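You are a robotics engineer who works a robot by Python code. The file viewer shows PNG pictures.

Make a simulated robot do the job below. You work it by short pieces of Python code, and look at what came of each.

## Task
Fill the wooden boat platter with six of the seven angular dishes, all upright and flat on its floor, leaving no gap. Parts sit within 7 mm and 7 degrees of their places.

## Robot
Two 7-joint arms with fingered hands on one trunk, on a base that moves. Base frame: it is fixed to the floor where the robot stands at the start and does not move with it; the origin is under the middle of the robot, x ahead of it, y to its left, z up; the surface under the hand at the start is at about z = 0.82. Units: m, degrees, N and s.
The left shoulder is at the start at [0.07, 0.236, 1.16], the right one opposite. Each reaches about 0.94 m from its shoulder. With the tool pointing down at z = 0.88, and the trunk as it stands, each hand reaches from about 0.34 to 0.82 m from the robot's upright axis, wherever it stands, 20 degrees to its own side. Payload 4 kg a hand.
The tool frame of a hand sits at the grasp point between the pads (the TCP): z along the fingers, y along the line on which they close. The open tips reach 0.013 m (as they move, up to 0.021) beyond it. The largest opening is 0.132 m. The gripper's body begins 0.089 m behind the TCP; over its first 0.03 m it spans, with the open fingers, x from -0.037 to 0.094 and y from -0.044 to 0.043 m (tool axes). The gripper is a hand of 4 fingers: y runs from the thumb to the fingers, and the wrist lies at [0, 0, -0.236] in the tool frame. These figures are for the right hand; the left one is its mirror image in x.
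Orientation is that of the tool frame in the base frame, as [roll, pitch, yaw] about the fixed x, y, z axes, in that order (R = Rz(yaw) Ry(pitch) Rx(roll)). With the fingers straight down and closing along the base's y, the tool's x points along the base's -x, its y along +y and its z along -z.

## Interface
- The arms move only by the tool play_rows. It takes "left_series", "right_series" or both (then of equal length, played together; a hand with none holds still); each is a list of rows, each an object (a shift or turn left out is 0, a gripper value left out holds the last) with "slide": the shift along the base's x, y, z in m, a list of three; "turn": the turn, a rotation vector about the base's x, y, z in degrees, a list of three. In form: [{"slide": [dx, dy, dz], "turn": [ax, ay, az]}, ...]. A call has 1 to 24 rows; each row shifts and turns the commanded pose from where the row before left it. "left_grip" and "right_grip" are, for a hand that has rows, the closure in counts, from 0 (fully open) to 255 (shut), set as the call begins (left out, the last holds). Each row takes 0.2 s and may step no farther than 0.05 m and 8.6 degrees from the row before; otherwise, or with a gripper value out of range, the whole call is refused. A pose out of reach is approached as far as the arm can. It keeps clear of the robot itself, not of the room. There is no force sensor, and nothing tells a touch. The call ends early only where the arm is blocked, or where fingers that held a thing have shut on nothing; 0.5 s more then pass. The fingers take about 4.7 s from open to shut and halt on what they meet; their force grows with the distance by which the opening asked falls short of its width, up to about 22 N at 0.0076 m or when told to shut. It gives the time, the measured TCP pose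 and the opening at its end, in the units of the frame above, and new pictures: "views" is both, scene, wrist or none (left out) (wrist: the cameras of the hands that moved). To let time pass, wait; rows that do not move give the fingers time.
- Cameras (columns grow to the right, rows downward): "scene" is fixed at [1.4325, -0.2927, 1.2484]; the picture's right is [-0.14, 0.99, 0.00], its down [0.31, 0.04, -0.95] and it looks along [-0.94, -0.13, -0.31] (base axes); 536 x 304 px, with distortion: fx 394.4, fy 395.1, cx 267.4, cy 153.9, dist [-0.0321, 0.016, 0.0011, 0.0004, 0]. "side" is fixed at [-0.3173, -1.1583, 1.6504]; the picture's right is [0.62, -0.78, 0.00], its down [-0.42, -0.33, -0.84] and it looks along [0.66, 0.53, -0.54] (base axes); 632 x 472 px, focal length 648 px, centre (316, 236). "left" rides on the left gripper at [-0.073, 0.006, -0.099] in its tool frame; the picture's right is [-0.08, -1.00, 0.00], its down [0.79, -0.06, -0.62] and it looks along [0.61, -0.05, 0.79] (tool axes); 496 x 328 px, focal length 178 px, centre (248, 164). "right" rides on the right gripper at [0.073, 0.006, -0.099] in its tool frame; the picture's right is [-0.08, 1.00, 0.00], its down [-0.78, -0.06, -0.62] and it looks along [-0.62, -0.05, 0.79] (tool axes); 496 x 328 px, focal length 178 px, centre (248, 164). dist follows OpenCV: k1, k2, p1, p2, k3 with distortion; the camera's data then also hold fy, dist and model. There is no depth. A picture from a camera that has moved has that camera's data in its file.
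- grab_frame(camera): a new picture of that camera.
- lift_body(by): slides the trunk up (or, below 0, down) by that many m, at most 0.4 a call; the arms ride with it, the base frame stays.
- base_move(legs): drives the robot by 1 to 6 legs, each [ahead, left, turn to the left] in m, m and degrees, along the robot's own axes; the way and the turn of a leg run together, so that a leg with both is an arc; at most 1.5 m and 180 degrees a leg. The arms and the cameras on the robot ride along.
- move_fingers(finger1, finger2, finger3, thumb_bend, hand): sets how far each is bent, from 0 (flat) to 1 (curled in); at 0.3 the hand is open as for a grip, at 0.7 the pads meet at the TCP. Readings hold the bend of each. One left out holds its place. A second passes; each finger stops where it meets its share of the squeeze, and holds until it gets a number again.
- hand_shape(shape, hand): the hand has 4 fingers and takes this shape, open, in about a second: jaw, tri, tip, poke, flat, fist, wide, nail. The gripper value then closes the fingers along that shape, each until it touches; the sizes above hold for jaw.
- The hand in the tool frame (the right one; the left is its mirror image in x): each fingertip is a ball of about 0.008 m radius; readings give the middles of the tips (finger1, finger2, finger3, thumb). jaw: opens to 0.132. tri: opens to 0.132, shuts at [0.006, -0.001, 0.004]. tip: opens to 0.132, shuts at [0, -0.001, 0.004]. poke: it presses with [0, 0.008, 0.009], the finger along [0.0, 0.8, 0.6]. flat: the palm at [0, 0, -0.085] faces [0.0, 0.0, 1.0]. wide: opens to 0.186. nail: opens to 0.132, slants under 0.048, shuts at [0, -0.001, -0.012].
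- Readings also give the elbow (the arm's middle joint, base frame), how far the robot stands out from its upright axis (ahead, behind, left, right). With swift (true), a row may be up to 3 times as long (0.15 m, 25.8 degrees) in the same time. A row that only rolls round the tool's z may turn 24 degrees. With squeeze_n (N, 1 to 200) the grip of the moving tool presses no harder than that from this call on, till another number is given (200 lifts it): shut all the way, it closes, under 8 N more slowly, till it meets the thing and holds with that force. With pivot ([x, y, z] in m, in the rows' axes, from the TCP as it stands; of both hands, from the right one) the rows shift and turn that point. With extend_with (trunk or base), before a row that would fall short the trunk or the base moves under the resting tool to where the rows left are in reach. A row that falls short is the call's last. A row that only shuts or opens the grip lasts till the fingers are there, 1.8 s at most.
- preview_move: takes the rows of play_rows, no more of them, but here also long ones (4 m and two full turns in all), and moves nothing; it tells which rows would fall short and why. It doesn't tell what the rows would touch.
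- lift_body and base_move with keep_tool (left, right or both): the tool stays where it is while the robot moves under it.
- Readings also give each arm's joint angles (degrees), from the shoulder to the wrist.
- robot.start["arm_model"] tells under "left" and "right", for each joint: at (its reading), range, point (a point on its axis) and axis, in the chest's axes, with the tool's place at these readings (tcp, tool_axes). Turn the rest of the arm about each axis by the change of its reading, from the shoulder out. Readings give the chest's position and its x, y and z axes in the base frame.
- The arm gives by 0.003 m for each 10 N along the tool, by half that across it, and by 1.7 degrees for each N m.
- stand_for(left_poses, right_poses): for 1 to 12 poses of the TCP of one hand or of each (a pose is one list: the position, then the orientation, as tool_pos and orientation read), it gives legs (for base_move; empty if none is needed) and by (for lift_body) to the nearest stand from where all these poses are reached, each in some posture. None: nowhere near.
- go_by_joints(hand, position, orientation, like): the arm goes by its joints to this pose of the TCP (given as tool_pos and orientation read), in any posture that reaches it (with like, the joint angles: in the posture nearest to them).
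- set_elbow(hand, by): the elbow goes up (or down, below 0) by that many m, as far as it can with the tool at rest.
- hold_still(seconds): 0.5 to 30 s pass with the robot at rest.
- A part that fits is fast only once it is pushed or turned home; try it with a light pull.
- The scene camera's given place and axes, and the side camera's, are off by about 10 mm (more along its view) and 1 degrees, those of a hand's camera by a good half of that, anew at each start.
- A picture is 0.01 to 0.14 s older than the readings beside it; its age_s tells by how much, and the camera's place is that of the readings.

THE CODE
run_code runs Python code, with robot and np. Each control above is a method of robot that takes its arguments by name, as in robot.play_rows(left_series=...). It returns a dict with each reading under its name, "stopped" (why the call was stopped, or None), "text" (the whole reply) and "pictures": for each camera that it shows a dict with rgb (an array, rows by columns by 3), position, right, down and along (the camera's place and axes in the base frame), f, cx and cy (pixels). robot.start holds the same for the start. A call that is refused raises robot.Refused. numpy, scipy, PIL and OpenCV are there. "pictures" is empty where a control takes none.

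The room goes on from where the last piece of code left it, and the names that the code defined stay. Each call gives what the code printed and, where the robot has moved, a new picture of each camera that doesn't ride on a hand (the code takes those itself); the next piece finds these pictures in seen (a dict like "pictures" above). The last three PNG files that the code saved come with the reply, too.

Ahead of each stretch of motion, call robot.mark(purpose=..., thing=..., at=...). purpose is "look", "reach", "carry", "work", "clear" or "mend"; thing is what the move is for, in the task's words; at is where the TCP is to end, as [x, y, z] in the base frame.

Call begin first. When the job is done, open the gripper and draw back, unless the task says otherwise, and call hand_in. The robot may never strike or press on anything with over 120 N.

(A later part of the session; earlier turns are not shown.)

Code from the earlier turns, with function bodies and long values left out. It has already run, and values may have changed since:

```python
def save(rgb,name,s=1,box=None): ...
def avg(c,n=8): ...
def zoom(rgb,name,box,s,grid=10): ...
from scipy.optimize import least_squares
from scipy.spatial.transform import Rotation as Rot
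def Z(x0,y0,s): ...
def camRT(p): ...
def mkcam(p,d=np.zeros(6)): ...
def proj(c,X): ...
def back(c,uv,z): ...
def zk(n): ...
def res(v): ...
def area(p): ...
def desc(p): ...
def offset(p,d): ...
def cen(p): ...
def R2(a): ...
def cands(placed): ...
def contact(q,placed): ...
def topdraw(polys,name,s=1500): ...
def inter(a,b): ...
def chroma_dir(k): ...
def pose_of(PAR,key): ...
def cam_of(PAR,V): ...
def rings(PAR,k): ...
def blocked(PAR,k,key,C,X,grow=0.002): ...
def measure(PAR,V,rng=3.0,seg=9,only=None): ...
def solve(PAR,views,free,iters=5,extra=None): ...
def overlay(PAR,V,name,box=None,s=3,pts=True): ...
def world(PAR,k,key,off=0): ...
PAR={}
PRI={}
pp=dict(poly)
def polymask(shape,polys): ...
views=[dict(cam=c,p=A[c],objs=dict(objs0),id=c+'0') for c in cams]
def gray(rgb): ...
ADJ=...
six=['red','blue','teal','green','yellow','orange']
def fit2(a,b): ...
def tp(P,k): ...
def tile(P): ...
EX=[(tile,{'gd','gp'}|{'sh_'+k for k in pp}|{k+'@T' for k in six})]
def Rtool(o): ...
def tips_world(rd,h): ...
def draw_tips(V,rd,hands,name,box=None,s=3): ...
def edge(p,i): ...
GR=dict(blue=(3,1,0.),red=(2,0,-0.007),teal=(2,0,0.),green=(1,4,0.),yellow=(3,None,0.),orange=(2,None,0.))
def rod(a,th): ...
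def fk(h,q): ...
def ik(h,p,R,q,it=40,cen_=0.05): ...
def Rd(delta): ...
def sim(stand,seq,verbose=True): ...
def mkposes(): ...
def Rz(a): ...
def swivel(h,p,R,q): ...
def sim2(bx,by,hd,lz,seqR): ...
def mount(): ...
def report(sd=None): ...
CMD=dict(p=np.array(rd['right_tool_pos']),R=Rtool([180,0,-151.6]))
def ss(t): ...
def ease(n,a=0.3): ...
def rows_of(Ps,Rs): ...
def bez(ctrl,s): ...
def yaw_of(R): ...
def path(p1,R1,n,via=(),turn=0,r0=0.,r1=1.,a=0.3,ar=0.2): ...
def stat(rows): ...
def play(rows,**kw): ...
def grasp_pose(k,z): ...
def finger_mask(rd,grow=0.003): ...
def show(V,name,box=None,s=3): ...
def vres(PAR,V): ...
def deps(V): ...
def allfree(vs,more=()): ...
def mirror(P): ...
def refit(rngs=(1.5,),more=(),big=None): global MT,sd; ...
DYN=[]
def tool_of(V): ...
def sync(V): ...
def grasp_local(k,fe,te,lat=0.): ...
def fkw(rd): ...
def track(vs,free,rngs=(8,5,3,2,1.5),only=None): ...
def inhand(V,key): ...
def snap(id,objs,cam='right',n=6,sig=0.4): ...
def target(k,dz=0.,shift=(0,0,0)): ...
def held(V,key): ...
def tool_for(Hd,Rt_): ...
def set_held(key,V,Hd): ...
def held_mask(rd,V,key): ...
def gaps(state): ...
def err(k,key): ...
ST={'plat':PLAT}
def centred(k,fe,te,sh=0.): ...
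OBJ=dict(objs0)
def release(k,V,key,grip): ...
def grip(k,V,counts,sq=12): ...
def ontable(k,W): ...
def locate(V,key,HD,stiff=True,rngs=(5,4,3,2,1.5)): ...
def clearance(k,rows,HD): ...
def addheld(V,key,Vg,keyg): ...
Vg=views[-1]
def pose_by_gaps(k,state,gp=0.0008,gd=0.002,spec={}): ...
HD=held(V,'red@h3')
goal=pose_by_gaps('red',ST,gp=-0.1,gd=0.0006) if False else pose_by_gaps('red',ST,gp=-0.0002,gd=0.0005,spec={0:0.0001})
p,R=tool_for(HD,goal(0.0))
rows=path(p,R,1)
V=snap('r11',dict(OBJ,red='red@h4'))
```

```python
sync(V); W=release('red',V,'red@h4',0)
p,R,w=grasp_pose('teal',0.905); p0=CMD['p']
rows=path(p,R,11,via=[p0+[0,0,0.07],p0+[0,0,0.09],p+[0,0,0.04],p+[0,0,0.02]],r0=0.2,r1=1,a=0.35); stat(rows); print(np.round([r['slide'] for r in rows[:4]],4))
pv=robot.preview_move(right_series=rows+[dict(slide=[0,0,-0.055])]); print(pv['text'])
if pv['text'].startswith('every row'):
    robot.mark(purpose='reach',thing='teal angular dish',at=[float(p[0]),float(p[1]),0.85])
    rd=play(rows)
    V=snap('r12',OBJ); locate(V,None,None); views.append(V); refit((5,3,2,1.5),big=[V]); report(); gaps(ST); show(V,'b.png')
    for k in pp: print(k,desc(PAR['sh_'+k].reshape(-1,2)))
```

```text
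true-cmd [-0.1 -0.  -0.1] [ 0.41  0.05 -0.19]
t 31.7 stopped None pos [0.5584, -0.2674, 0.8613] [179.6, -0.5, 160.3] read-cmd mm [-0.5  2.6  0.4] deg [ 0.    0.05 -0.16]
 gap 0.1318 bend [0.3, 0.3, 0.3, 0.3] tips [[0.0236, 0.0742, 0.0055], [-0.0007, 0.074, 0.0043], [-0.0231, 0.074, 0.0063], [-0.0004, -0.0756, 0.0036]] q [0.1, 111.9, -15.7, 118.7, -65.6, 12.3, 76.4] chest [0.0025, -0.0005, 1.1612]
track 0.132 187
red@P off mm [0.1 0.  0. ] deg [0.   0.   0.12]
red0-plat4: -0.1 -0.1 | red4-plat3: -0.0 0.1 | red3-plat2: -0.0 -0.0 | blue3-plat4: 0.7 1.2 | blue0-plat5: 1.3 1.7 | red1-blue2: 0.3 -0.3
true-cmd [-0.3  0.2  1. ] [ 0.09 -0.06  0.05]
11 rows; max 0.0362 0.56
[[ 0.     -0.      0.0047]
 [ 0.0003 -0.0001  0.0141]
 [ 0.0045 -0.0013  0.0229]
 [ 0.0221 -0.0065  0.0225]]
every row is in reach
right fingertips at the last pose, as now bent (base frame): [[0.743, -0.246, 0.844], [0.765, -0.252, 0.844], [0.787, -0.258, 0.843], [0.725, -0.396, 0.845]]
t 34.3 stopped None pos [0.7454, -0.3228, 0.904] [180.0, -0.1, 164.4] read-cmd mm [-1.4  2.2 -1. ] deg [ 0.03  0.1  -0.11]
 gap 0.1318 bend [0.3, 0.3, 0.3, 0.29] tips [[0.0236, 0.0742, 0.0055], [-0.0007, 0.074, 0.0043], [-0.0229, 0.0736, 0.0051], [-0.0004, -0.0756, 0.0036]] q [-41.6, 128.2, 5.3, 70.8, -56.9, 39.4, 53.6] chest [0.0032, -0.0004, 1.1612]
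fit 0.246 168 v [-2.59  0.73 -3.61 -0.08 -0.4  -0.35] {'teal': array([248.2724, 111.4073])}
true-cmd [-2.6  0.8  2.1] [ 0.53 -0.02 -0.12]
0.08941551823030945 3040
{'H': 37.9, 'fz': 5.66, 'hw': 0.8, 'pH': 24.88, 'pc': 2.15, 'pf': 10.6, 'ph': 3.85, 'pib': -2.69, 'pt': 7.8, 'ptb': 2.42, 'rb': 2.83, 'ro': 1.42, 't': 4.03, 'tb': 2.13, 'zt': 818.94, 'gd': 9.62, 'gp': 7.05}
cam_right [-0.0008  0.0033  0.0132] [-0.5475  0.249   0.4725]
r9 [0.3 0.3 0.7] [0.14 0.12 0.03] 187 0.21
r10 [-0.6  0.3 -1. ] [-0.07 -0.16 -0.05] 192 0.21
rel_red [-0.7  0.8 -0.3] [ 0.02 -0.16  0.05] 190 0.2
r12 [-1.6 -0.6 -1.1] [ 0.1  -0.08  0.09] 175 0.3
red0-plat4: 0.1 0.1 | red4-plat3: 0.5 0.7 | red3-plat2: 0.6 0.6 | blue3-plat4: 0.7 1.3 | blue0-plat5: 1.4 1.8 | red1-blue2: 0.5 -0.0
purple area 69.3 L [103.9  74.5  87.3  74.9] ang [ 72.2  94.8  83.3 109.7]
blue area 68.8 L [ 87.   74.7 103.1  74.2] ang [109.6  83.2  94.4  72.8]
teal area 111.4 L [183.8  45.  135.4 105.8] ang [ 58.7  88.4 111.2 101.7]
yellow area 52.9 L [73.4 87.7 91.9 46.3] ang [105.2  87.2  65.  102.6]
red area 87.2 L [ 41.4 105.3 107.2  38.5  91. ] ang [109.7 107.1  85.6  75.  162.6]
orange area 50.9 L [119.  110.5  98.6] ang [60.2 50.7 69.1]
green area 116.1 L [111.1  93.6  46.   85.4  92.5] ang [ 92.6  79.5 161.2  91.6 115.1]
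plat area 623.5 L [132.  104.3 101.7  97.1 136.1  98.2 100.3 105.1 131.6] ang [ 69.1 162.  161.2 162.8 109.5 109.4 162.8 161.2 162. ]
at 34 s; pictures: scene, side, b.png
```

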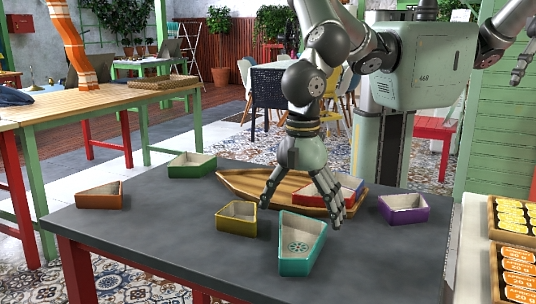

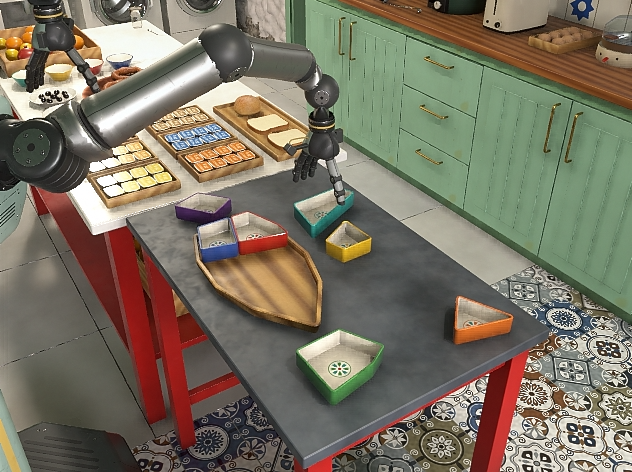

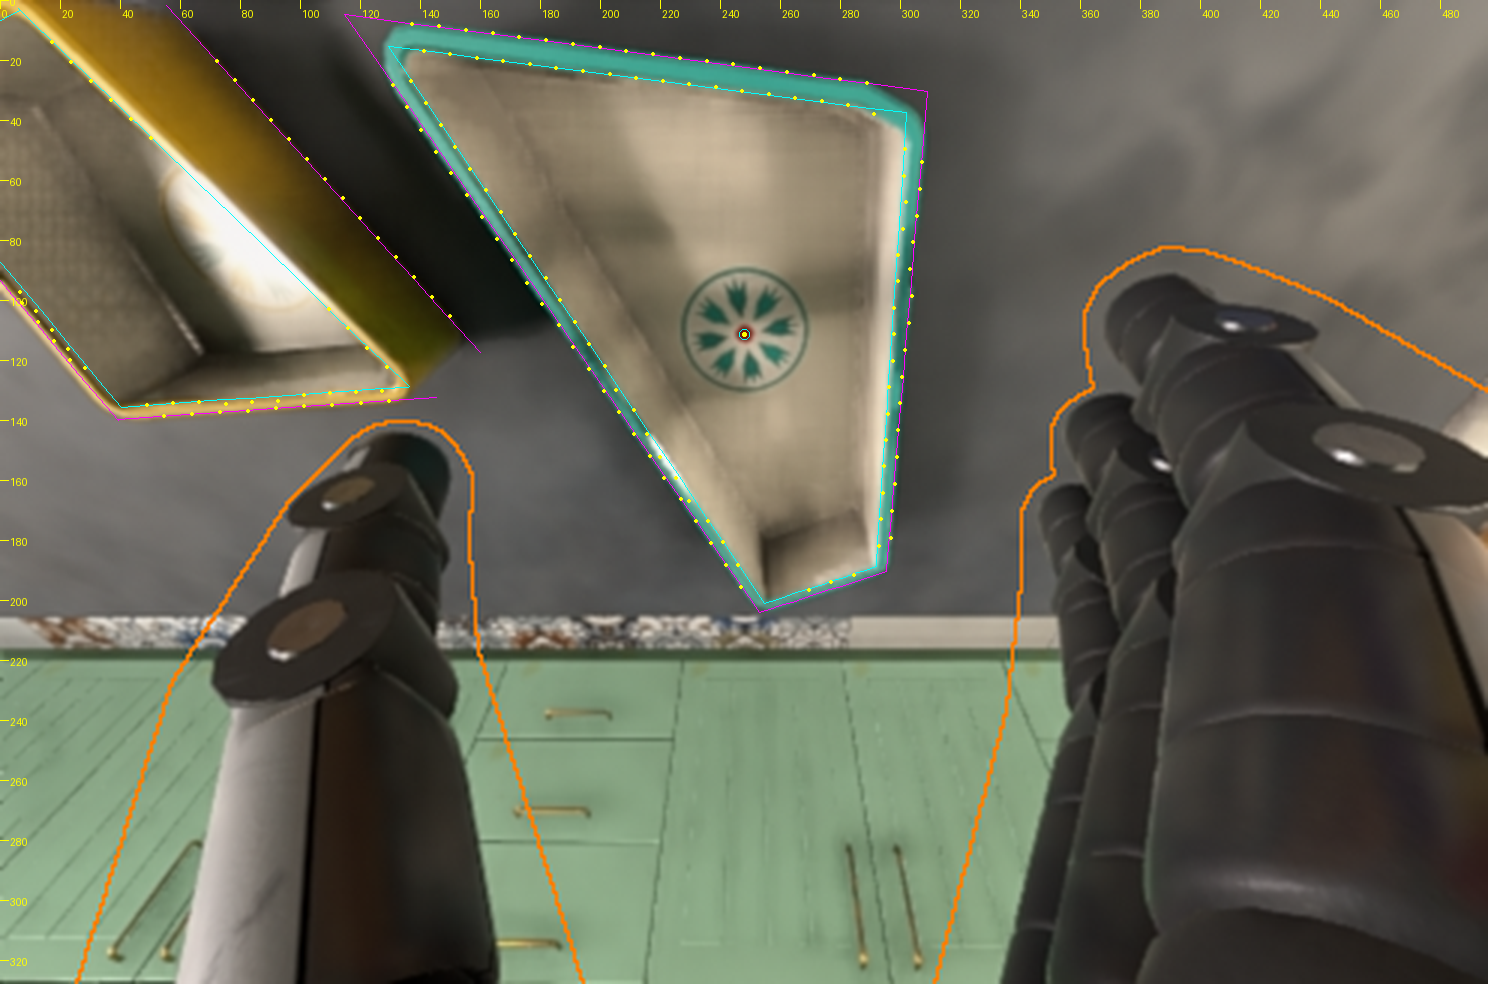

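```python
sync(V); top=PAR['zt'][0]+PAR['H'][0]
p,R,w=grasp_pose('teal',top-0.009); print(p,w)
rows=path(p,R,6,via=[p+[0,0,0.04]],r1=0.6); stat(rows)
rd=play(rows,right_grip=56)
V=snap('r13',OBJ); locate(V,None,None); views.append(V); sync(V)
V=grip('teal',V,112); ontable('teal',V); show(V,'a.png')
```

```text
true-cmd [-1.9  1.  -0.4] [ 0.   -0.01  0.02]
[ 0.7478 -0.3251  0.8478] 0.0839527058115509
6 rows; max 0.0135 0.49
t 36.1 stopped None pos [0.7484, -0.326, 0.8478] [179.9, 0.1, 165.9] read-cmd mm [ 0.6 -0.9 -0. ] deg [ 0.07 -0.12 -0.22]
 gap 0.1022 bend [0.39, 0.39, 0.39, 0.39] tips [[0.0226, 0.0582, 0.0047], [0.0, 0.0591, 0.0055], [-0.0232, 0.0577, 0.0045], [0.0, -0.0599, 0.0037]] q [-49.1, 126.0, 7.9, 70.1, -51.0, 36.1, 55.0] chest [0.0032, -0.0004, 1.1612]
fit 0.113 159 v [-1.83 -0.67  0.11  0.17 -0.07  0.15] {'teal': array([249.0033, 137.4681])}
true-cmd [-0.5 -0.8 -0.5] [ 0.01 -0.23 -0.27]
true-cmd [-0.5 -0.8 -0.5] [ 0.01 -0.23 -0.27]
t 37.6 stopped None pos [0.748, -0.3251, 0.8462] [179.9, 0.1, 165.9] read-cmd mm [ 0.7  0.8 -1.1] deg [0.06 0.11 0.06]
 gap 0.0771 bend [0.47, 0.47, 0.47, 0.46] tips [[0.0229, 0.0467, 0.0045], [-0.0003, 0.0464, 0.0048], [-0.0228, 0.046, 0.005], [0.0003, -0.051, 0.0043]] q [-49.3, 126.1, 8.0, 70.0, -50.9, 36.2, 55.0] chest [0.0048, -0.0006, 1.1602]
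fit 0.183 150 v [-0.73  0.62  1.03  0.    0.33  0.06] {'teal': array([243.7803, 137.395 ])}
true-cmd [ 0.9  0.7 -1.2] [-0.22  0.32 -0.13]
in-hand change [ 0.3 -3.1  0.2] [-0.41 -0.67  0.74]
moved [-0.3 -2.3 -0.9 -1.4  0.  -0.4] [ 0.0004 -0.0076 -0.0094]
track 0.225 150
moved [-1.3 -0.4 -0.7] [ 0.0003 -0.0076 -0.0095] {'teal': array([243.7684, 137.4007])}
at 38 s; pictures: scene, side, a.png
```

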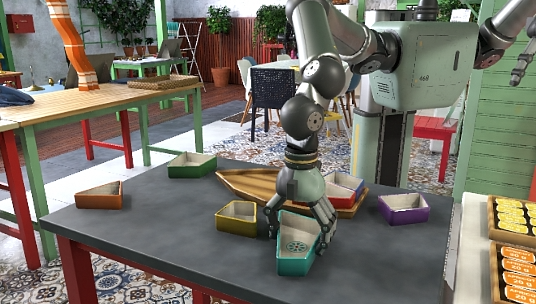

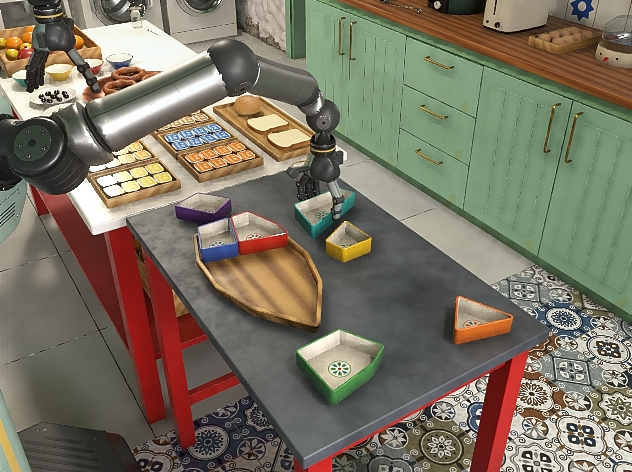

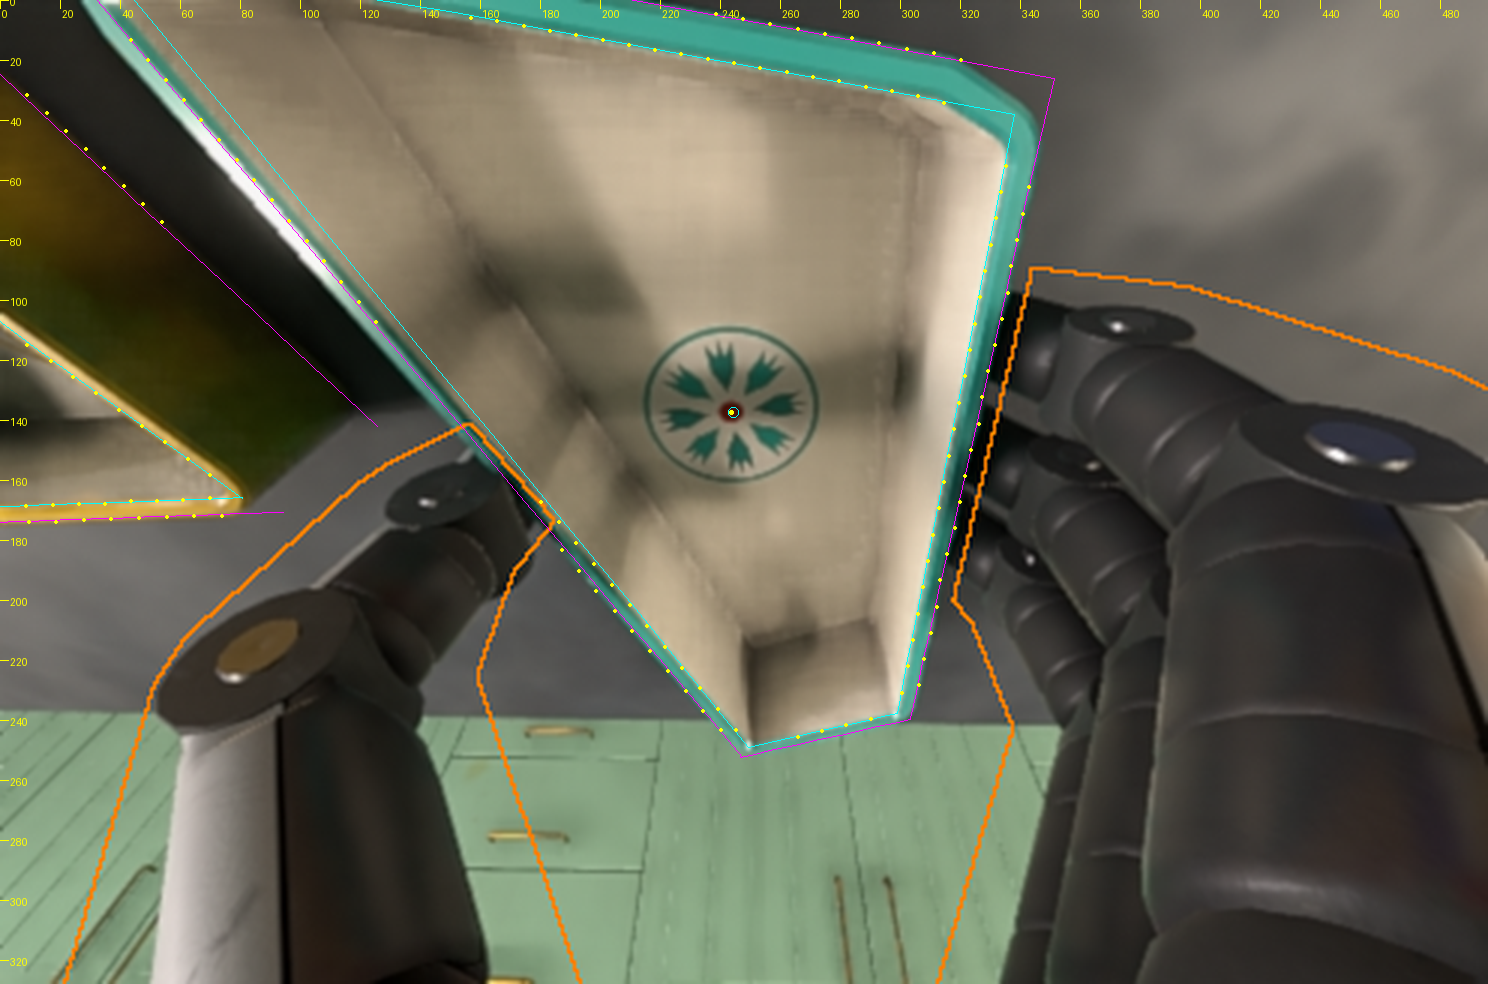

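```python
_measure=measure
def measure(PAR,V,rng=3.,seg=9,only=None):
    n=_measure(PAR,V,rng,seg,only)
    if rng>2.5: V['meas']={k:m for k,m in V['meas'].items() if k[1]!='ot' or k[0]=='plat'}
    return n
track([V],['teal@g','v_'+V['id']],rngs=(8,6,4,3,2,1.5)); refit((1.5,)); report(); show(V,'a.png'); Vg=V
print(desc(PAR['sh_teal'].reshape(-1,2)))
sync(V); HD=held(V,'teal@g')
goal=pose_by_gaps('teal',ST,gp=0.0003)
for k in six: R_,t_=target(k); PAR[k+'@Pt']=np.r_[t_[:2],np.radians(yaw_of(R_))]
gaps(dict({k:k+'@Pt' for k in six},**ST))
p,R=tool_for(HD,goal(0.022)); p0=CMD['p']; print(p,yaw_of(R)-yaw_of(CMD['R']))
rows=path(p,R,24,via=[p0+[0,0,0.10],p0+[0,0,0.13],p+[0,0,0.07],p+[0,0,0.05]],turn=170,r0=0.17,r1=0.96,ar=0.15); stat(rows)
pv=robot.preview_move(right_series=rows+[dict(slide=[0,0,-0.022])]); print(pv['text']); clearance('teal',rows,HD)
```

```text
track 0.113 168
0.08824185395783374 3367
{'H': 37.89, 'fz': 5.58, 'hw': 0.86, 'pH': 24.84, 'pc': 2.12, 'pf': 10.61, 'ph': 3.86, 'pib': -2.69, 'pt': 7.83, 'ptb': 2.44, 'rb': 2.67, 'ro': 1.53, 't': 3.99, 'tb': 2.25, 'zt': 819.07, 'gd': 9.6, 'gp': 7.02}
cam_right [-0.0011  0.0034  0.0133] [-0.5413  0.2198  0.5039]
rel_red [-0.4  0.8 -0.4] [ 0.02 -0.15  0.05] 190 0.19
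r12 [-1.2 -0.4 -1. ] [ 0.01 -0.03  0.03] 175 0.31
r13 [-1.4 -0.4  0.2] [ 0.06 -0.02  0.09] 159 0.16
g_teal [-1.3  0.5  0.3] [ 0.08 -0.08  0.01] 168 0.18
area 111.4 L [184.1  44.7 135.4 106. ] ang [ 58.5  88.4 111.3 101.8]
true-cmd [ 0.7  0.9 -0.7] [0.1  0.13 0.09]
GOAL red0-plat4: 0.2 0.1 | red4-plat3: 0.5 0.7 | red3-plat2: 0.5 0.6 | blue3-plat4: 0.8 1.4 | blue0-plat5: 1.5 1.8 | teal3-plat1: 0.3 0.3 | teal1-plat7: 0.3 0.3 | red1-blue2: 0.6 0.1
vs tiling [ 0.1  0.3 -0. ]
red0-plat4: 0.2 0.1 | red4-plat3: 0.5 0.7 | red3-plat2: 0.5 0.6 | blue3-plat4: 0.8 1.4 | blue0-plat5: 1.5 1.8 | green1-plat6: 0.3 0.3 | green2-plat7: 0.4 0.3 | yellow3-plat2: 0.4 0.4 | teal3-plat1: 0.2 0.2 | teal1-plat7: 0.2 0.2 | orange2-plat0: 0.3 0.4 | orange1-plat8: 0.4 0.4 | red1-blue2: 0.6 0.1 | yellow0-red2: 1.8 1.6 | green0-red2: 1.7 1.6 | blue1-green0: 0.6 1.1 | yellow1-green4: 1.6 1.7 | yellow2-teal0: 1.6 1.6 | green3-teal0: 1.6 1.6 | orange0-teal2: 1.7 1.7
[ 0.4661 -0.4456  0.8793] -189.48752618760165
24 rows; max 0.0242 10.55
Traceback (most recent call last):
  File "code34", line 15, in <module>
    pv=robot.preview_move(right_series=rows+[dict(slide=[0,0,-0.022])]); print(pv['text']); clearance('teal',rows,HD)
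Refused: the rows must be a list of 1 to 24 entries
at 38 s; pictures: a.png
```

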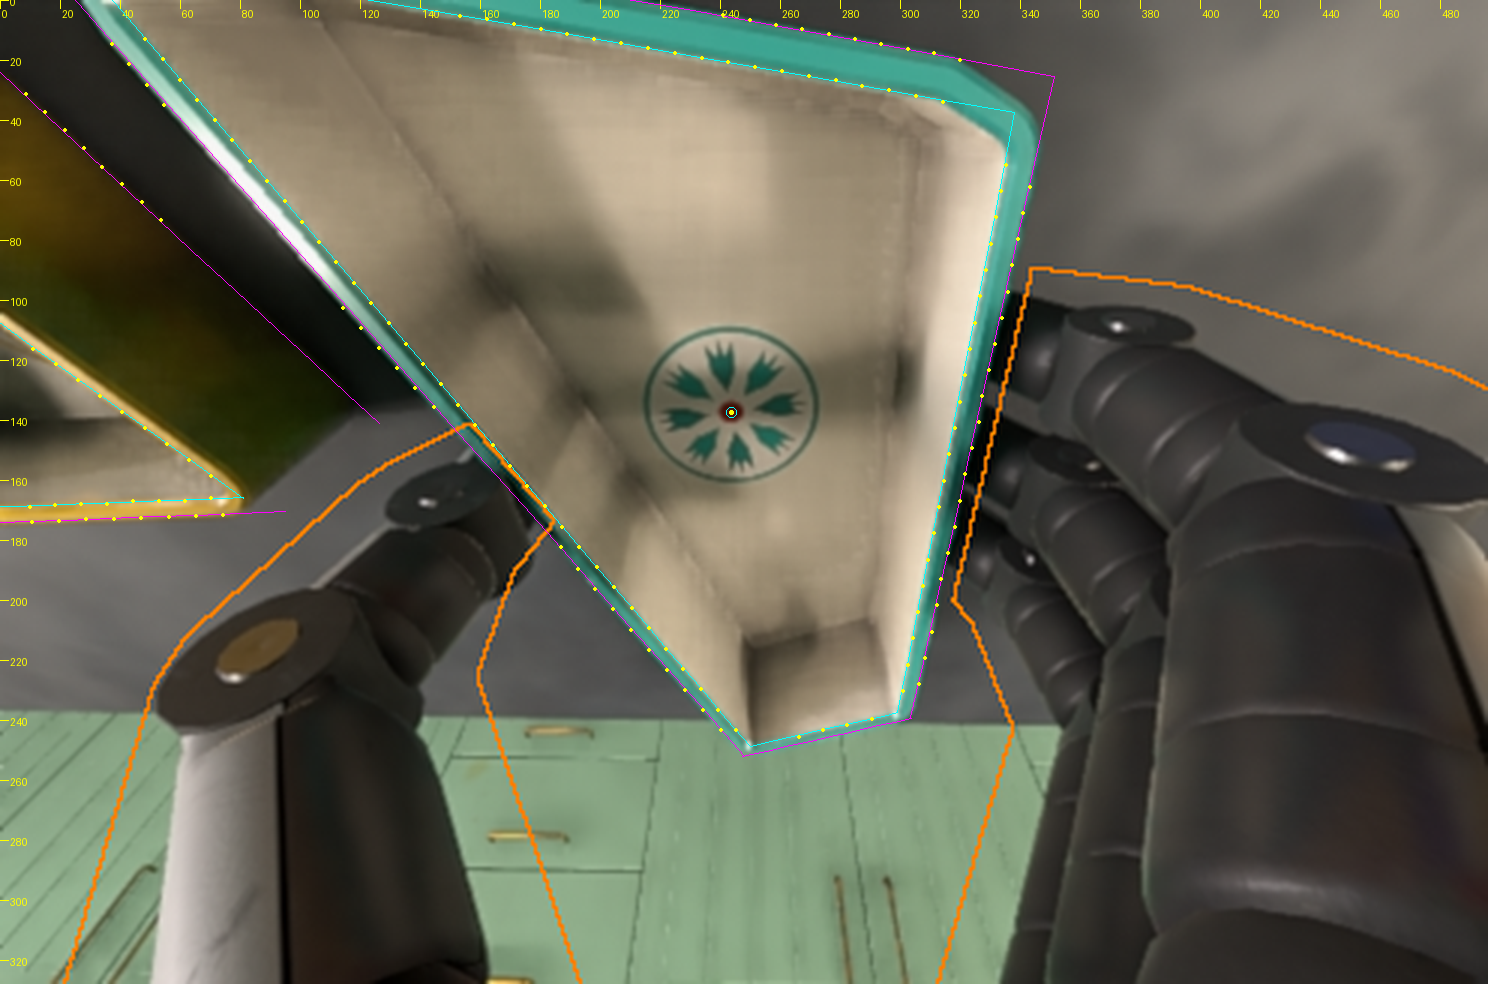

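```python
rows=path(p,R,24,via=[p0+[0,0,0.10],p0+[0,0,0.13],p+[0,0,0.07],p+[0,0,0.05]],turn=170,r0=0.05,r1=1,ar=0.13,a=0.18); stat(rows)
pv=robot.preview_move(right_series=rows); print(pv['text'])
if pv['text'].startswith('every row') and clearance('teal',rows,HD)>5:
    robot.mark(purpose='carry',thing='teal angular dish',at=[float(x) for x in p-[0,0,0.022]])
    rd=play(rows)
    V=snap('r14',dict(OBJ,teal='teal@h1')); locate(V,'teal@h1',HD,rngs=(8,6,4,3,2,1.5)); err('teal','teal@h1'); gaps(dict(ST,teal='teal@h1'))
    show(V,'a.png'); save(V['p']['rgb'],'b.png',3)
```

```text
24 rows; max 0.0206 8.52
every row is in reach
right fingertips at the last pose, as now bent (base frame): [[0.469, -0.496, 0.875], [0.448, -0.487, 0.875], [0.427, -0.478, 0.875], [0.487, -0.398, 0.876]]
clearance [None, None, None, None, 20, 37, 48, 56, 60, 63, 54, 54, 54, 52, 50, 47, 43, 48, 41, 43, 29, 17, 10, 8]
t 42.9 stopped None pos [0.4668, -0.4451, 0.8793] [-179.9, 0.3, -23.6] read-cmd mm [0.7 0.5 0. ] deg [ 0.3   0.12 -0.05]
 gap 0.0765 bend [0.47, 0.47, 0.47, 0.46] tips [[0.0239, 0.0454, 0.0039], [0.0001, 0.0454, 0.0053], [-0.0227, 0.0447, 0.0047], [-0.0002, -0.0522, 0.0034]] q [21.1, 135.7, -64.2, 120.4, -40.6, 21.2, -121.7] chest [0.0034, -0.0019, 1.161]
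fit 0.081 191 v [ 0.9   0.49  1.38  0.13  0.17 -0.09] {'teal': array([242.743 , 137.2524])}
true-cmd [ 0.1  0.1 -0.1] [ 0.47  0.32 -0.31]
in-hand change [ 0.1 -0.6  0.1] [-0.07  0.07  0.11]
teal@h1 off mm [ 0.4  1.1 21.8] deg [ 0.39  0.29 -0.45]
red0-plat4: 0.2 0.1 | red4-plat3: 0.5 0.7 | red3-plat2: 0.5 0.6 | blue3-plat4: 0.8 1.4 | blue0-plat5: 1.5 1.8 | teal3-plat1: 0.8 -0.1 | teal1-plat7: 0.8 0.5 | red1-blue2: 0.6 0.1
at 43 s; pictures: scene, side, a.png, b.png
```

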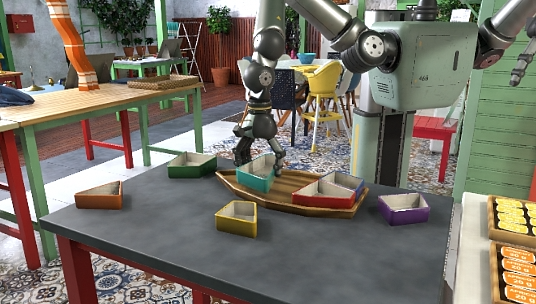

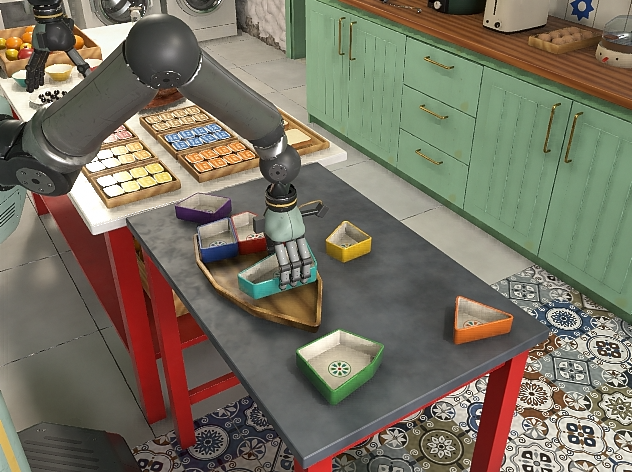

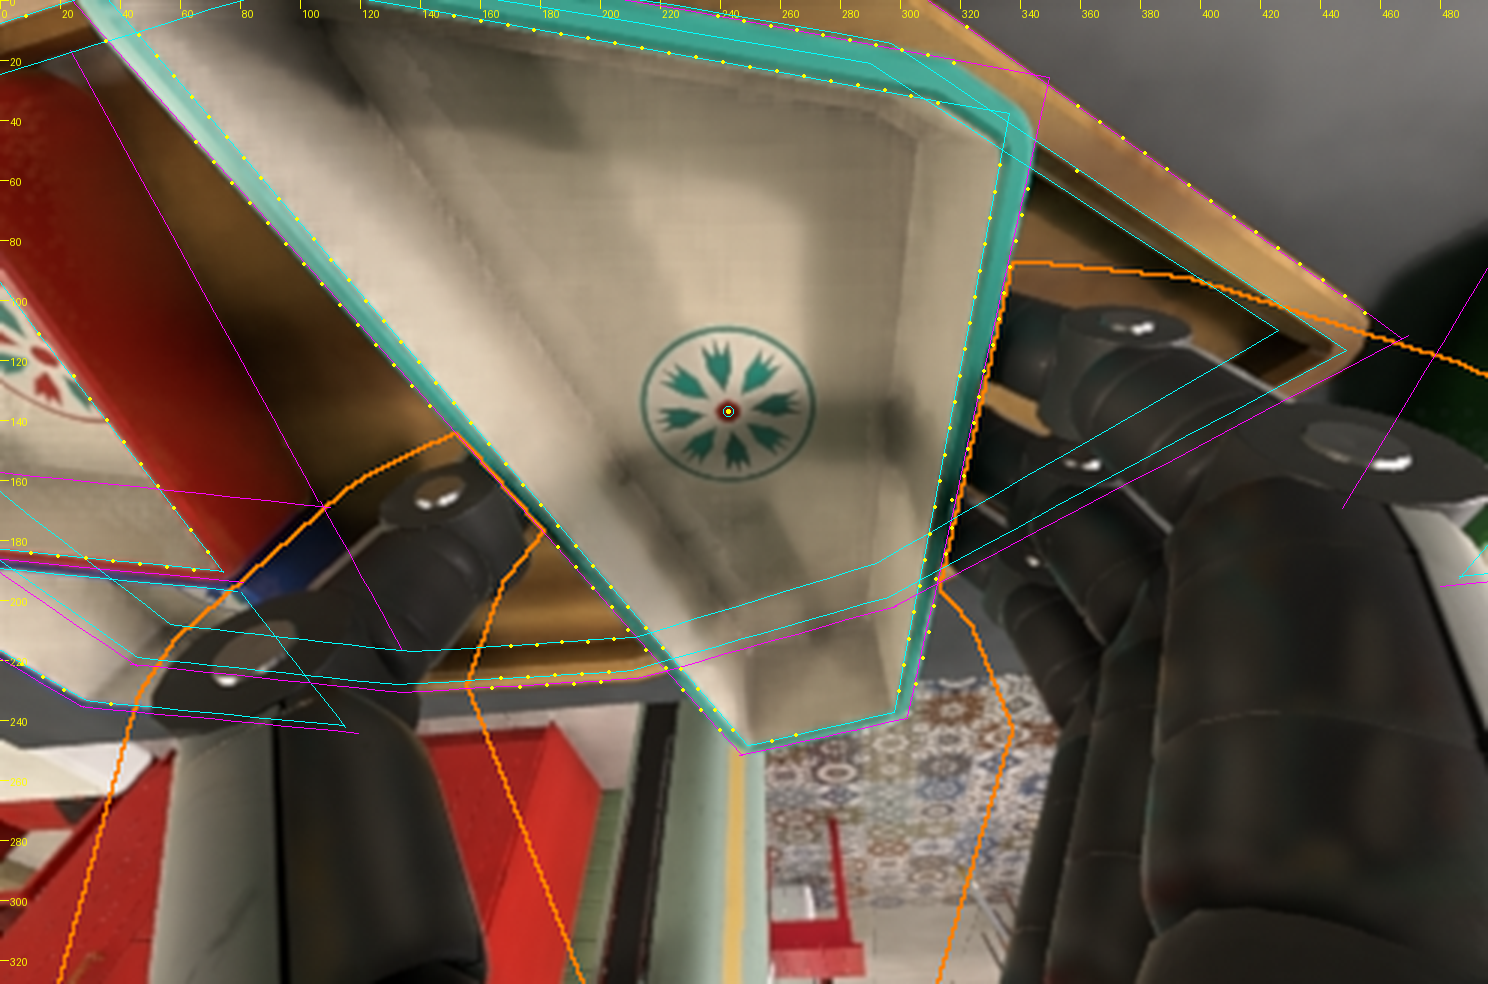

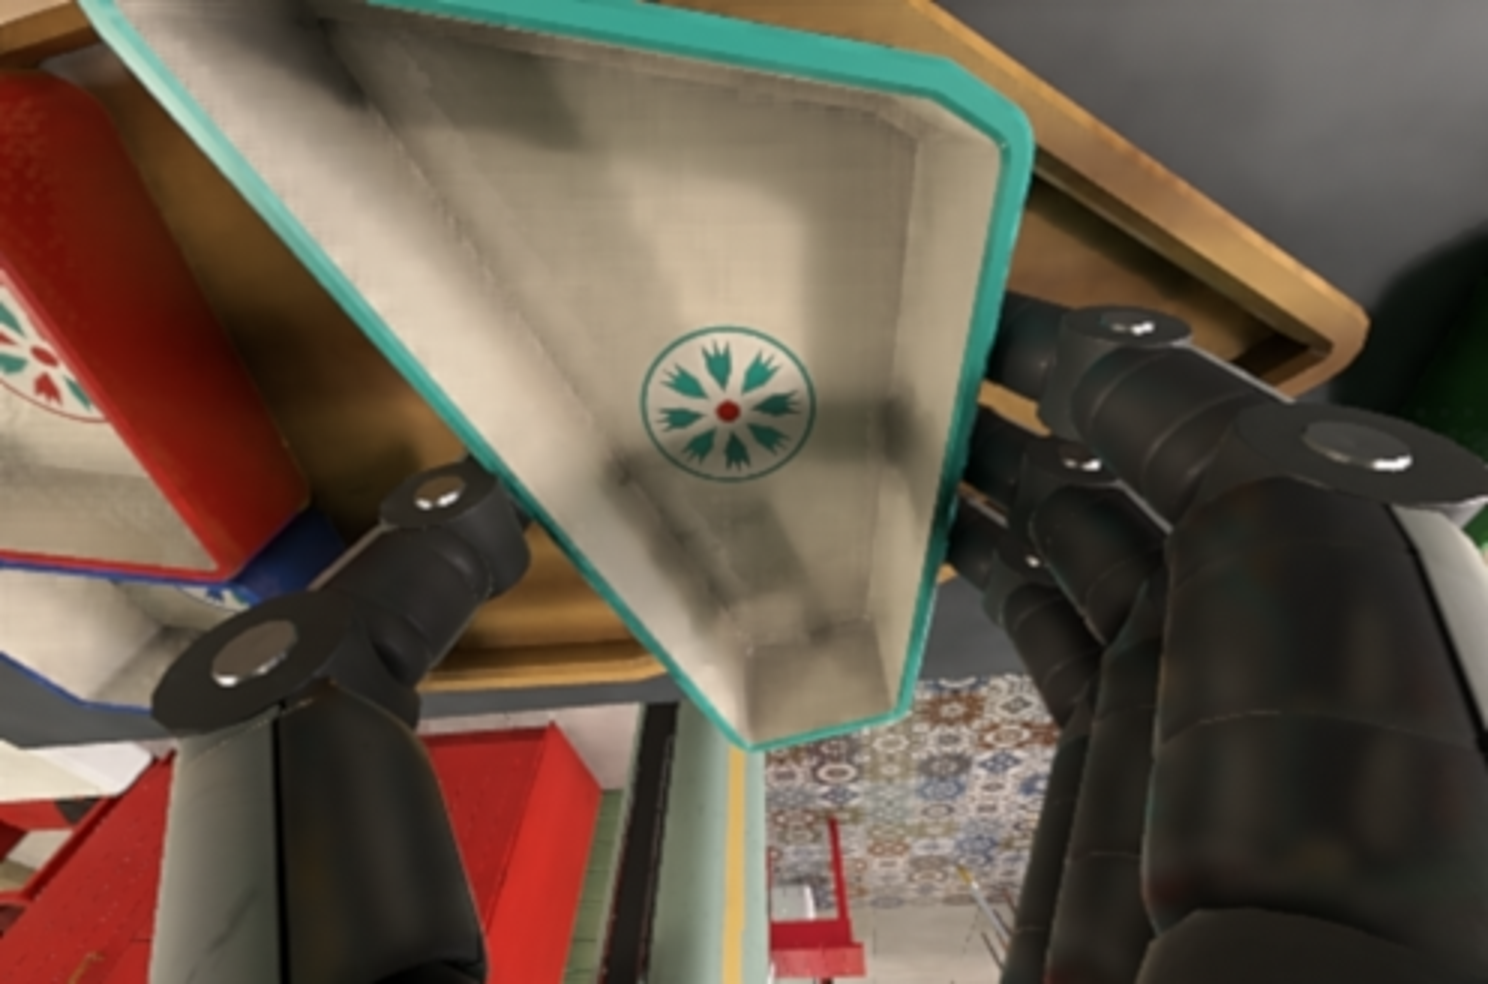

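```python
def addfree(V,key):
    views.append(V); DYN.append(key); PRI[key]=(PAR[key].copy(),np.array([0.01,0.01,0.1,0.01,0.006,0.006]))
addfree(V,'teal@h1'); refit((1.5,)); report(); err('teal','teal@h1'); sync(V); HD=held(V,'teal@h1'); Vh=V
goal=lambda dz:target('teal',dz,(0,-0.0003,0))
p,R=tool_for(HD,goal(0.0)); rows=path(p,R,5,via=[p+[0,0,0.021],p+[0,0,0.015]],r1=0.4); stat(rows)
rd=play(rows)
V=snap('r15',dict(OBJ,teal='teal@h2')); locate(V,'teal@h2',HD); err('teal','teal@h2')
def allgaps(**kw):
    for k in six: R_,t_=target(k); PAR[k+'@Pt']=np.r_[t_[:2],np.radians(yaw_of(R_))]
    gaps(dict(dict({k:k+'@Pt' for k in six},**ST),**kw))
allgaps(teal='teal@h2'); show(V,'a.png')
for lat in (0,-0.003): print(grasp_local('green',1,4,lat))
```

```text
0.0862258417465537 3560
{'H': 37.88, 'fz': 5.65, 'hw': 0.8, 'pH': 24.87, 'pc': 2.14, 'pf': 10.62, 'ph': 3.83, 'pib': -2.68, 'pt': 7.83, 'ptb': 2.42, 'rb': 2.64, 'ro': 1.4, 't': 3.98, 'tb': 2.19, 'zt': 819.01, 'gd': 9.63, 'gp': 7.01}
cam_right [-0.001   0.0034  0.0134] [-0.5345  0.2415  0.4936]
r12 [-1.2 -0.4 -1. ] [ 0.01 -0.03  0.05] 176 0.31
r13 [-1.4 -0.4  0.1] [ 0.06 -0.01  0.1 ] 159 0.16
g_teal [-1.3  0.5  0.3] [ 0.07 -0.08  0.01] 169 0.18
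r14 [0.5 0.3 1.2] [ 0.13  0.13 -0.03] 191 0.19
teal@h1 off mm [ 0.6  1.3 21.8] deg [ 0.3   0.29 -0.42]
true-cmd [ 0.4  0.3 -0.1] [ 0.48  0.32 -0.24]
5 rows; max 0.006 0.3
t 44.2 stopped None pos [0.4647, -0.4459, 0.8583] [179.9, -0.2, -23.2] read-cmd mm [-1.1  0.9  0.9] deg [-0.26 -0.28  0.17]
 gap 0.0765 bend [0.47, 0.47, 0.47, 0.46] tips [[0.0239, 0.0454, 0.0039], [0.0001, 0.0454, 0.0053], [-0.0227, 0.0447, 0.0047], [-0.0002, -0.0522, 0.0034]] q [20.8, 133.3, -66.2, 120.2, -39.0, 18.0, -122.3] chest [0.0031, -0.0016, 1.161]
fit 0.073 185 v [ 0.21  0.23  0.66  0.22  0.11 -0.04] {'teal': array([242.5358, 137.3147])}
true-cmd [-0.9 -0.9  0.8] [-0.06 -0.13  0.02]
in-hand change [-0.  -0.1 -0.1] [ 0.03  0.33 -0.01]
teal@h2 off mm [-0.8 -1.1  0.8] deg [-0.16 -0.45  0.03]
red0-plat4: 0.2 0.1 | red4-plat3: 0.5 0.8 | red3-plat2: 0.6 0.7 | blue3-plat4: 0.8 1.4 | blue0-plat5: 1.5 1.8 | green1-plat6: 0.3 0.3 | green2-plat7: 0.4 0.3 | yellow3-plat2: 0.4 0.4 | teal3-plat1: 0.2 0.3 | teal1-plat7: -0.6 -0.5 | orange2-plat0: 0.4 0.4 | orange1-plat8: 0.4 0.4 | red1-blue2: 0.6 0.0 | yellow0-red2: 1.8 1.7 | green0-red2: 1.7 1.7 | blue1-green0: 0.7 1.2 | yellow1-green4: 1.6 1.8 | yellow2-teal0: 2.8 2.7 | green3-teal0: 2.7 2.8 | orange0-teal2: 0.5 0.4
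(array([0.0012, 0.0037]), np.float64(-97.74219297455777), np.float64(0.11087798380112293), (np.float64(0.07028953898787904), np.float64(0.028807807884132616), np.float64(0.04991306785898356), np.float64(0.04891442897273148)))
(array([-0.0018,  0.0043]), np.float64(-97.74219297455777), np.float64(0.11129090721319473), (np.float64(0.06728953898787904), np.float64(0.031807807884132615), np.float64(0.052941352149507986), np.float64(0.04588614468220706)))
at 44 s; pictures: scene, side, a.png
```

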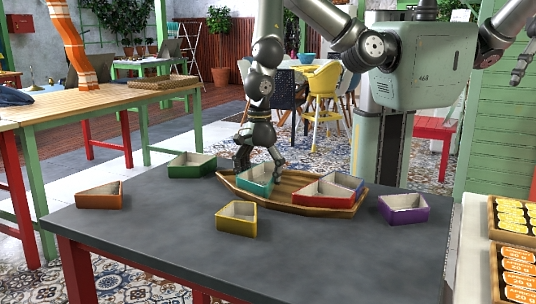

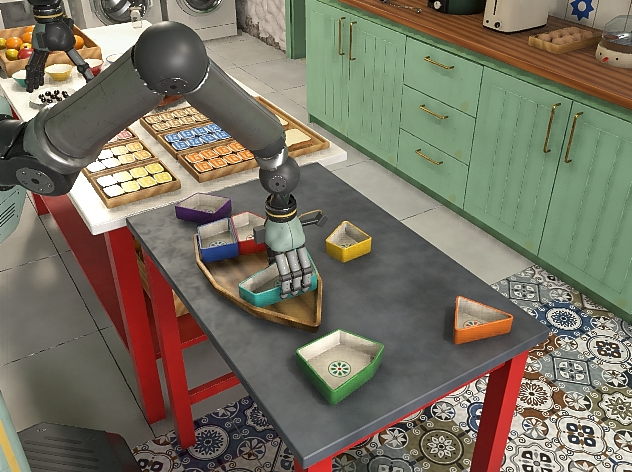

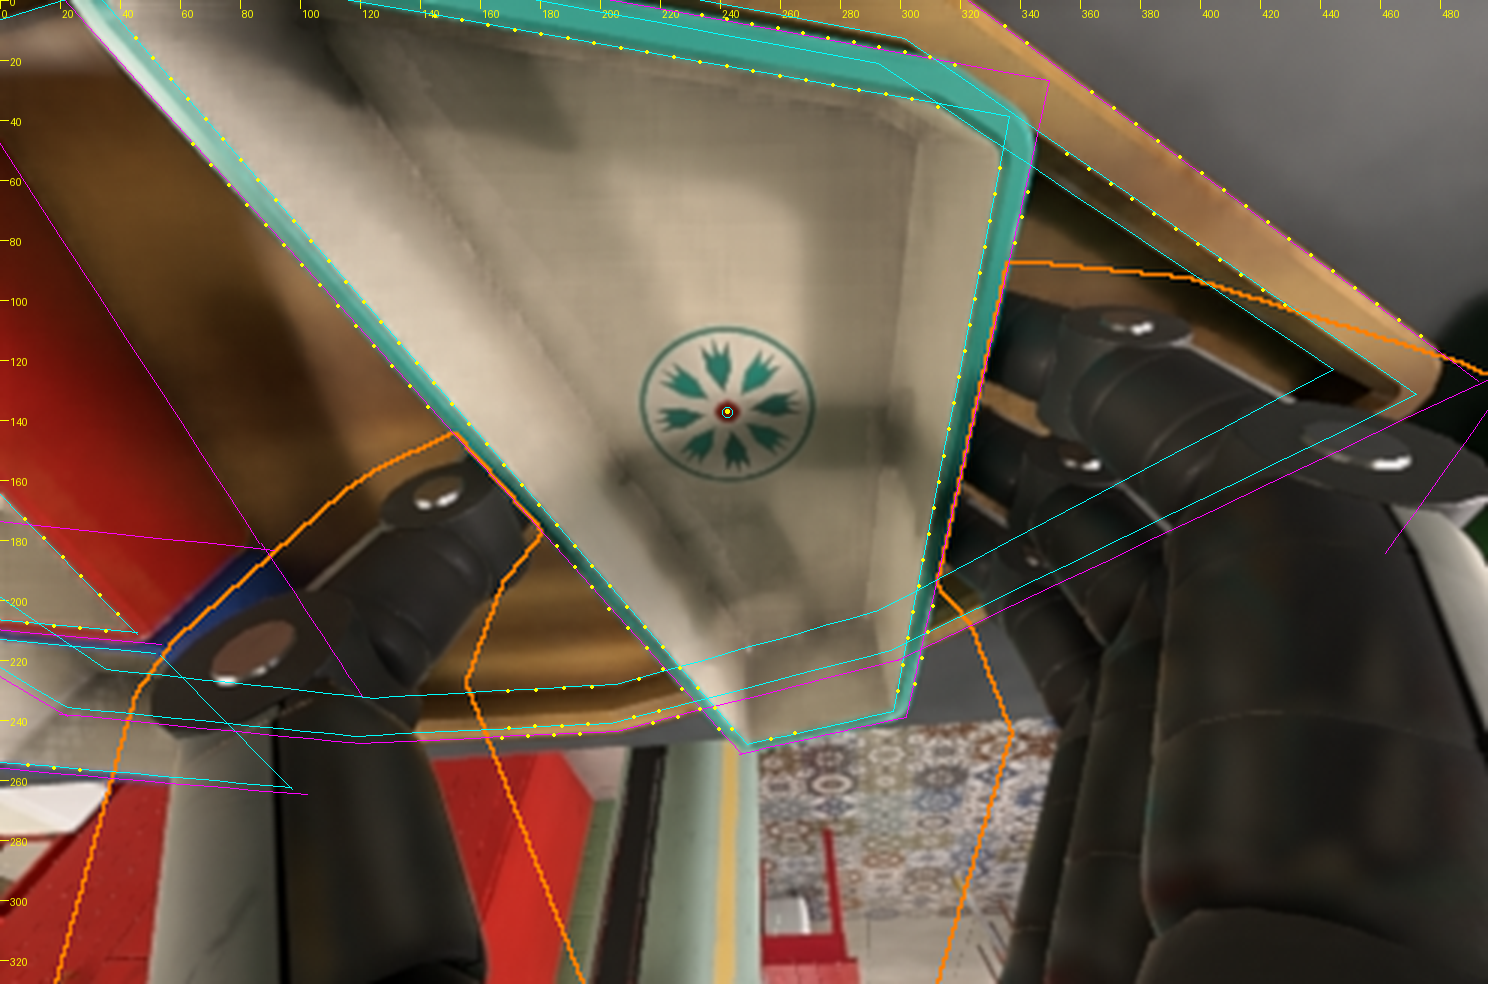

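```python
sync(V); W=release('teal',V,'teal@h2',75); allgaps()
GR['green']=(1,4,-0.002)
p,R,w=grasp_pose('green',0.905); p0=CMD['p']
rows=path(p,R,12,via=[p0+[0,0,0.075],p0+[0,0,0.095],p+[0,0,0.04],p+[0,0,0.02]],r0=0.25,r1=1,a=0.35); stat(rows)
pv=robot.preview_move(right_series=rows+[dict(slide=[0,0,-0.055])]); print(pv['text'])
if pv['text'].startswith('every row'):
    robot.mark(purpose='reach',thing='green angular dish',at=[float(p[0]),float(p[1]),0.85])
    rd=play(rows,right_grip=10)
    V=snap('r16',OBJ); locate(V,None,None,rngs=(8,6,4,3,2,1.5)); views.append(V); refit((5,3,2,1.5),big=[V]); report(); allgaps(); show(V,'b.png')
    print(desc(PAR['sh_green'].reshape(-1,2)))
```

```text
true-cmd [-0.9 -0.9  0.8] [-0.06 -0.13  0.02]
t 45.7 stopped None pos [0.4653, -0.4471, 0.8574] [180.0, -0.2, -23.4] read-cmd mm [ 0.3  0.6 -0.7] deg [-0.1  -0.19 -0.05]
 gap 0.0932 bend [0.42, 0.42, 0.42, 0.42] tips [[0.023, 0.0539, 0.0064], [-0.0005, 0.0548, 0.0053], [-0.0229, 0.0539, 0.0054], [-0.0002, -0.0563, 0.0036]] q [20.8, 133.3, -66.3, 120.1, -39.0, 18.0, -122.4] chest [0.0031, -0.0017, 1.161]
track 0.146 205
teal@P off mm [-1.2 -0.9  0. ] deg [ 0.    0.   -0.36]
red0-plat4: 0.2 0.1 | red4-plat3: 0.5 0.8 | red3-plat2: 0.6 0.7 | blue3-plat4: 0.8 1.4 | blue0-plat5: 1.5 1.8 | teal3-plat1: 0.8 0.2 | teal1-plat7: -0.7 -1.0 | red1-blue2: 0.6 0.0
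true-cmd [ 0.  -0.5  1. ] [-0.44 -0.11 -0.08]
red0-plat4: 0.2 0.1 | red4-plat3: 0.5 0.8 | red3-plat2: 0.6 0.7 | blue3-plat4: 0.8 1.4 | blue0-plat5: 1.5 1.8 | green1-plat6: 0.3 0.3 | green2-plat7: 0.4 0.3 | yellow3-plat2: 0.4 0.4 | teal3-plat1: 0.8 0.2 | teal1-plat7: -0.7 -1.0 | orange2-plat0: 0.4 0.4 | orange1-plat8: 0.4 0.4 | red1-blue2: 0.6 0.0 | yellow0-red2: 1.8 1.7 | green0-red2: 1.7 1.7 | blue1-green0: 0.7 1.2 | yellow1-green4: 1.6 1.8 | yellow2-teal0: 2.7 3.3 | green3-teal0: 2.0 2.7 | orange0-teal2: 0.0 0.9
12 rows; max 0.0396 2.17
every row is in reach
right fingertips at the last pose, as now bent (base frame): [[0.371, -0.723, 0.843], [0.348, -0.721, 0.843], [0.325, -0.717, 0.844], [0.362, -0.611, 0.845]]
t 48.5 stopped None pos [0.3552, -0.6669, 0.9044] [-179.7, 0.0, -7.7] read-cmd mm [ 1.1  1.6 -0.6] deg [ 0.3  -0.04  0.04]
 gap 0.1274 bend [0.31, 0.31, 0.31, 0.32] tips [[0.0231, 0.0725, 0.0053], [0.0002, 0.0722, 0.0045], [-0.0227, 0.0724, 0.005], [0.0007, -0.073, 0.004]] q [23.9, 138.4, -96.9, 93.6, -25.1, 40.0, -166.0] chest [0.0031, -0.0026, 1.1596]
fit 0.151 154 v [ 1.65  2.4   0.78 -0.34  0.48 -0.19] {'green': array([254.5616, 106.6653])}
true-cmd [-0.5  0.7 -2.2] [ 0.61 -0.34 -0.29]
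0.08389811408278279 3921
{'H': 37.64, 'fz': 5.54, 'hw': 0.64, 'pH': 24.62, 'pc': 2.07, 'pf': 10.39, 'ph': 3.9, 'pib': -2.66, 'pt': 7.87, 'ptb': 2.31, 'rb': 2.44, 'ro': 1.09, 't': 3.96, 'tb': 2.11, 'zt': 819.14, 'gd': 9.6, 'gp': 7.13}
cam_right [-0.0007  0.0035  0.0135] [-0.5494  0.3202  0.4712]
g_teal [-1.6  0.3  0.5] [ 0.08 -0.08  0.01] 169 0.18
r14 [0.2 0.1 0.9] [ 0.14  0.02 -0.03] 190 0.16
rel_teal [-0.1  0.2 -0.4] [ 0.04  0.03 -0.2 ] 202 0.29
r16 [0.8 1.2 0.2] [-0.06  0.17 -0.11] 162 0.23
red0-plat4: -0.1 -0.2 | red4-plat3: 0.5 0.6 | red3-plat2: 0.7 0.7 | blue3-plat4: 0.5 1.0 | blue0-plat5: 1.5 1.8 | green1-plat6: 0.5 0.4 | green2-plat7: 0.6 0.6 | yellow3-plat2: 0.5 0.5 | teal3-plat1: 0.4 -0.0 | teal1-plat7: 0.1 0.0 | orange2-plat0: 0.5 0.6 | orange1-plat8: 0.5 0.5 | red1-blue2: 0.6 0.0 | yellow0-red2: 2.3 2.3 | green0-red2: 2.3 2.3 | blue1-green0: 1.2 1.7 | yellow1-green4: 1.7 1.7 | yellow2-teal0: 2.6 3.0 | green3-teal0: 2.4 2.5 | orange0-teal2: 0.5 1.0
area 116.6 L [111.1  93.1  46.8  85.6  92.7] ang [ 92.9  79.5 161.   91.8 114.7]
at 48 s; pictures: scene, side, b.png
```

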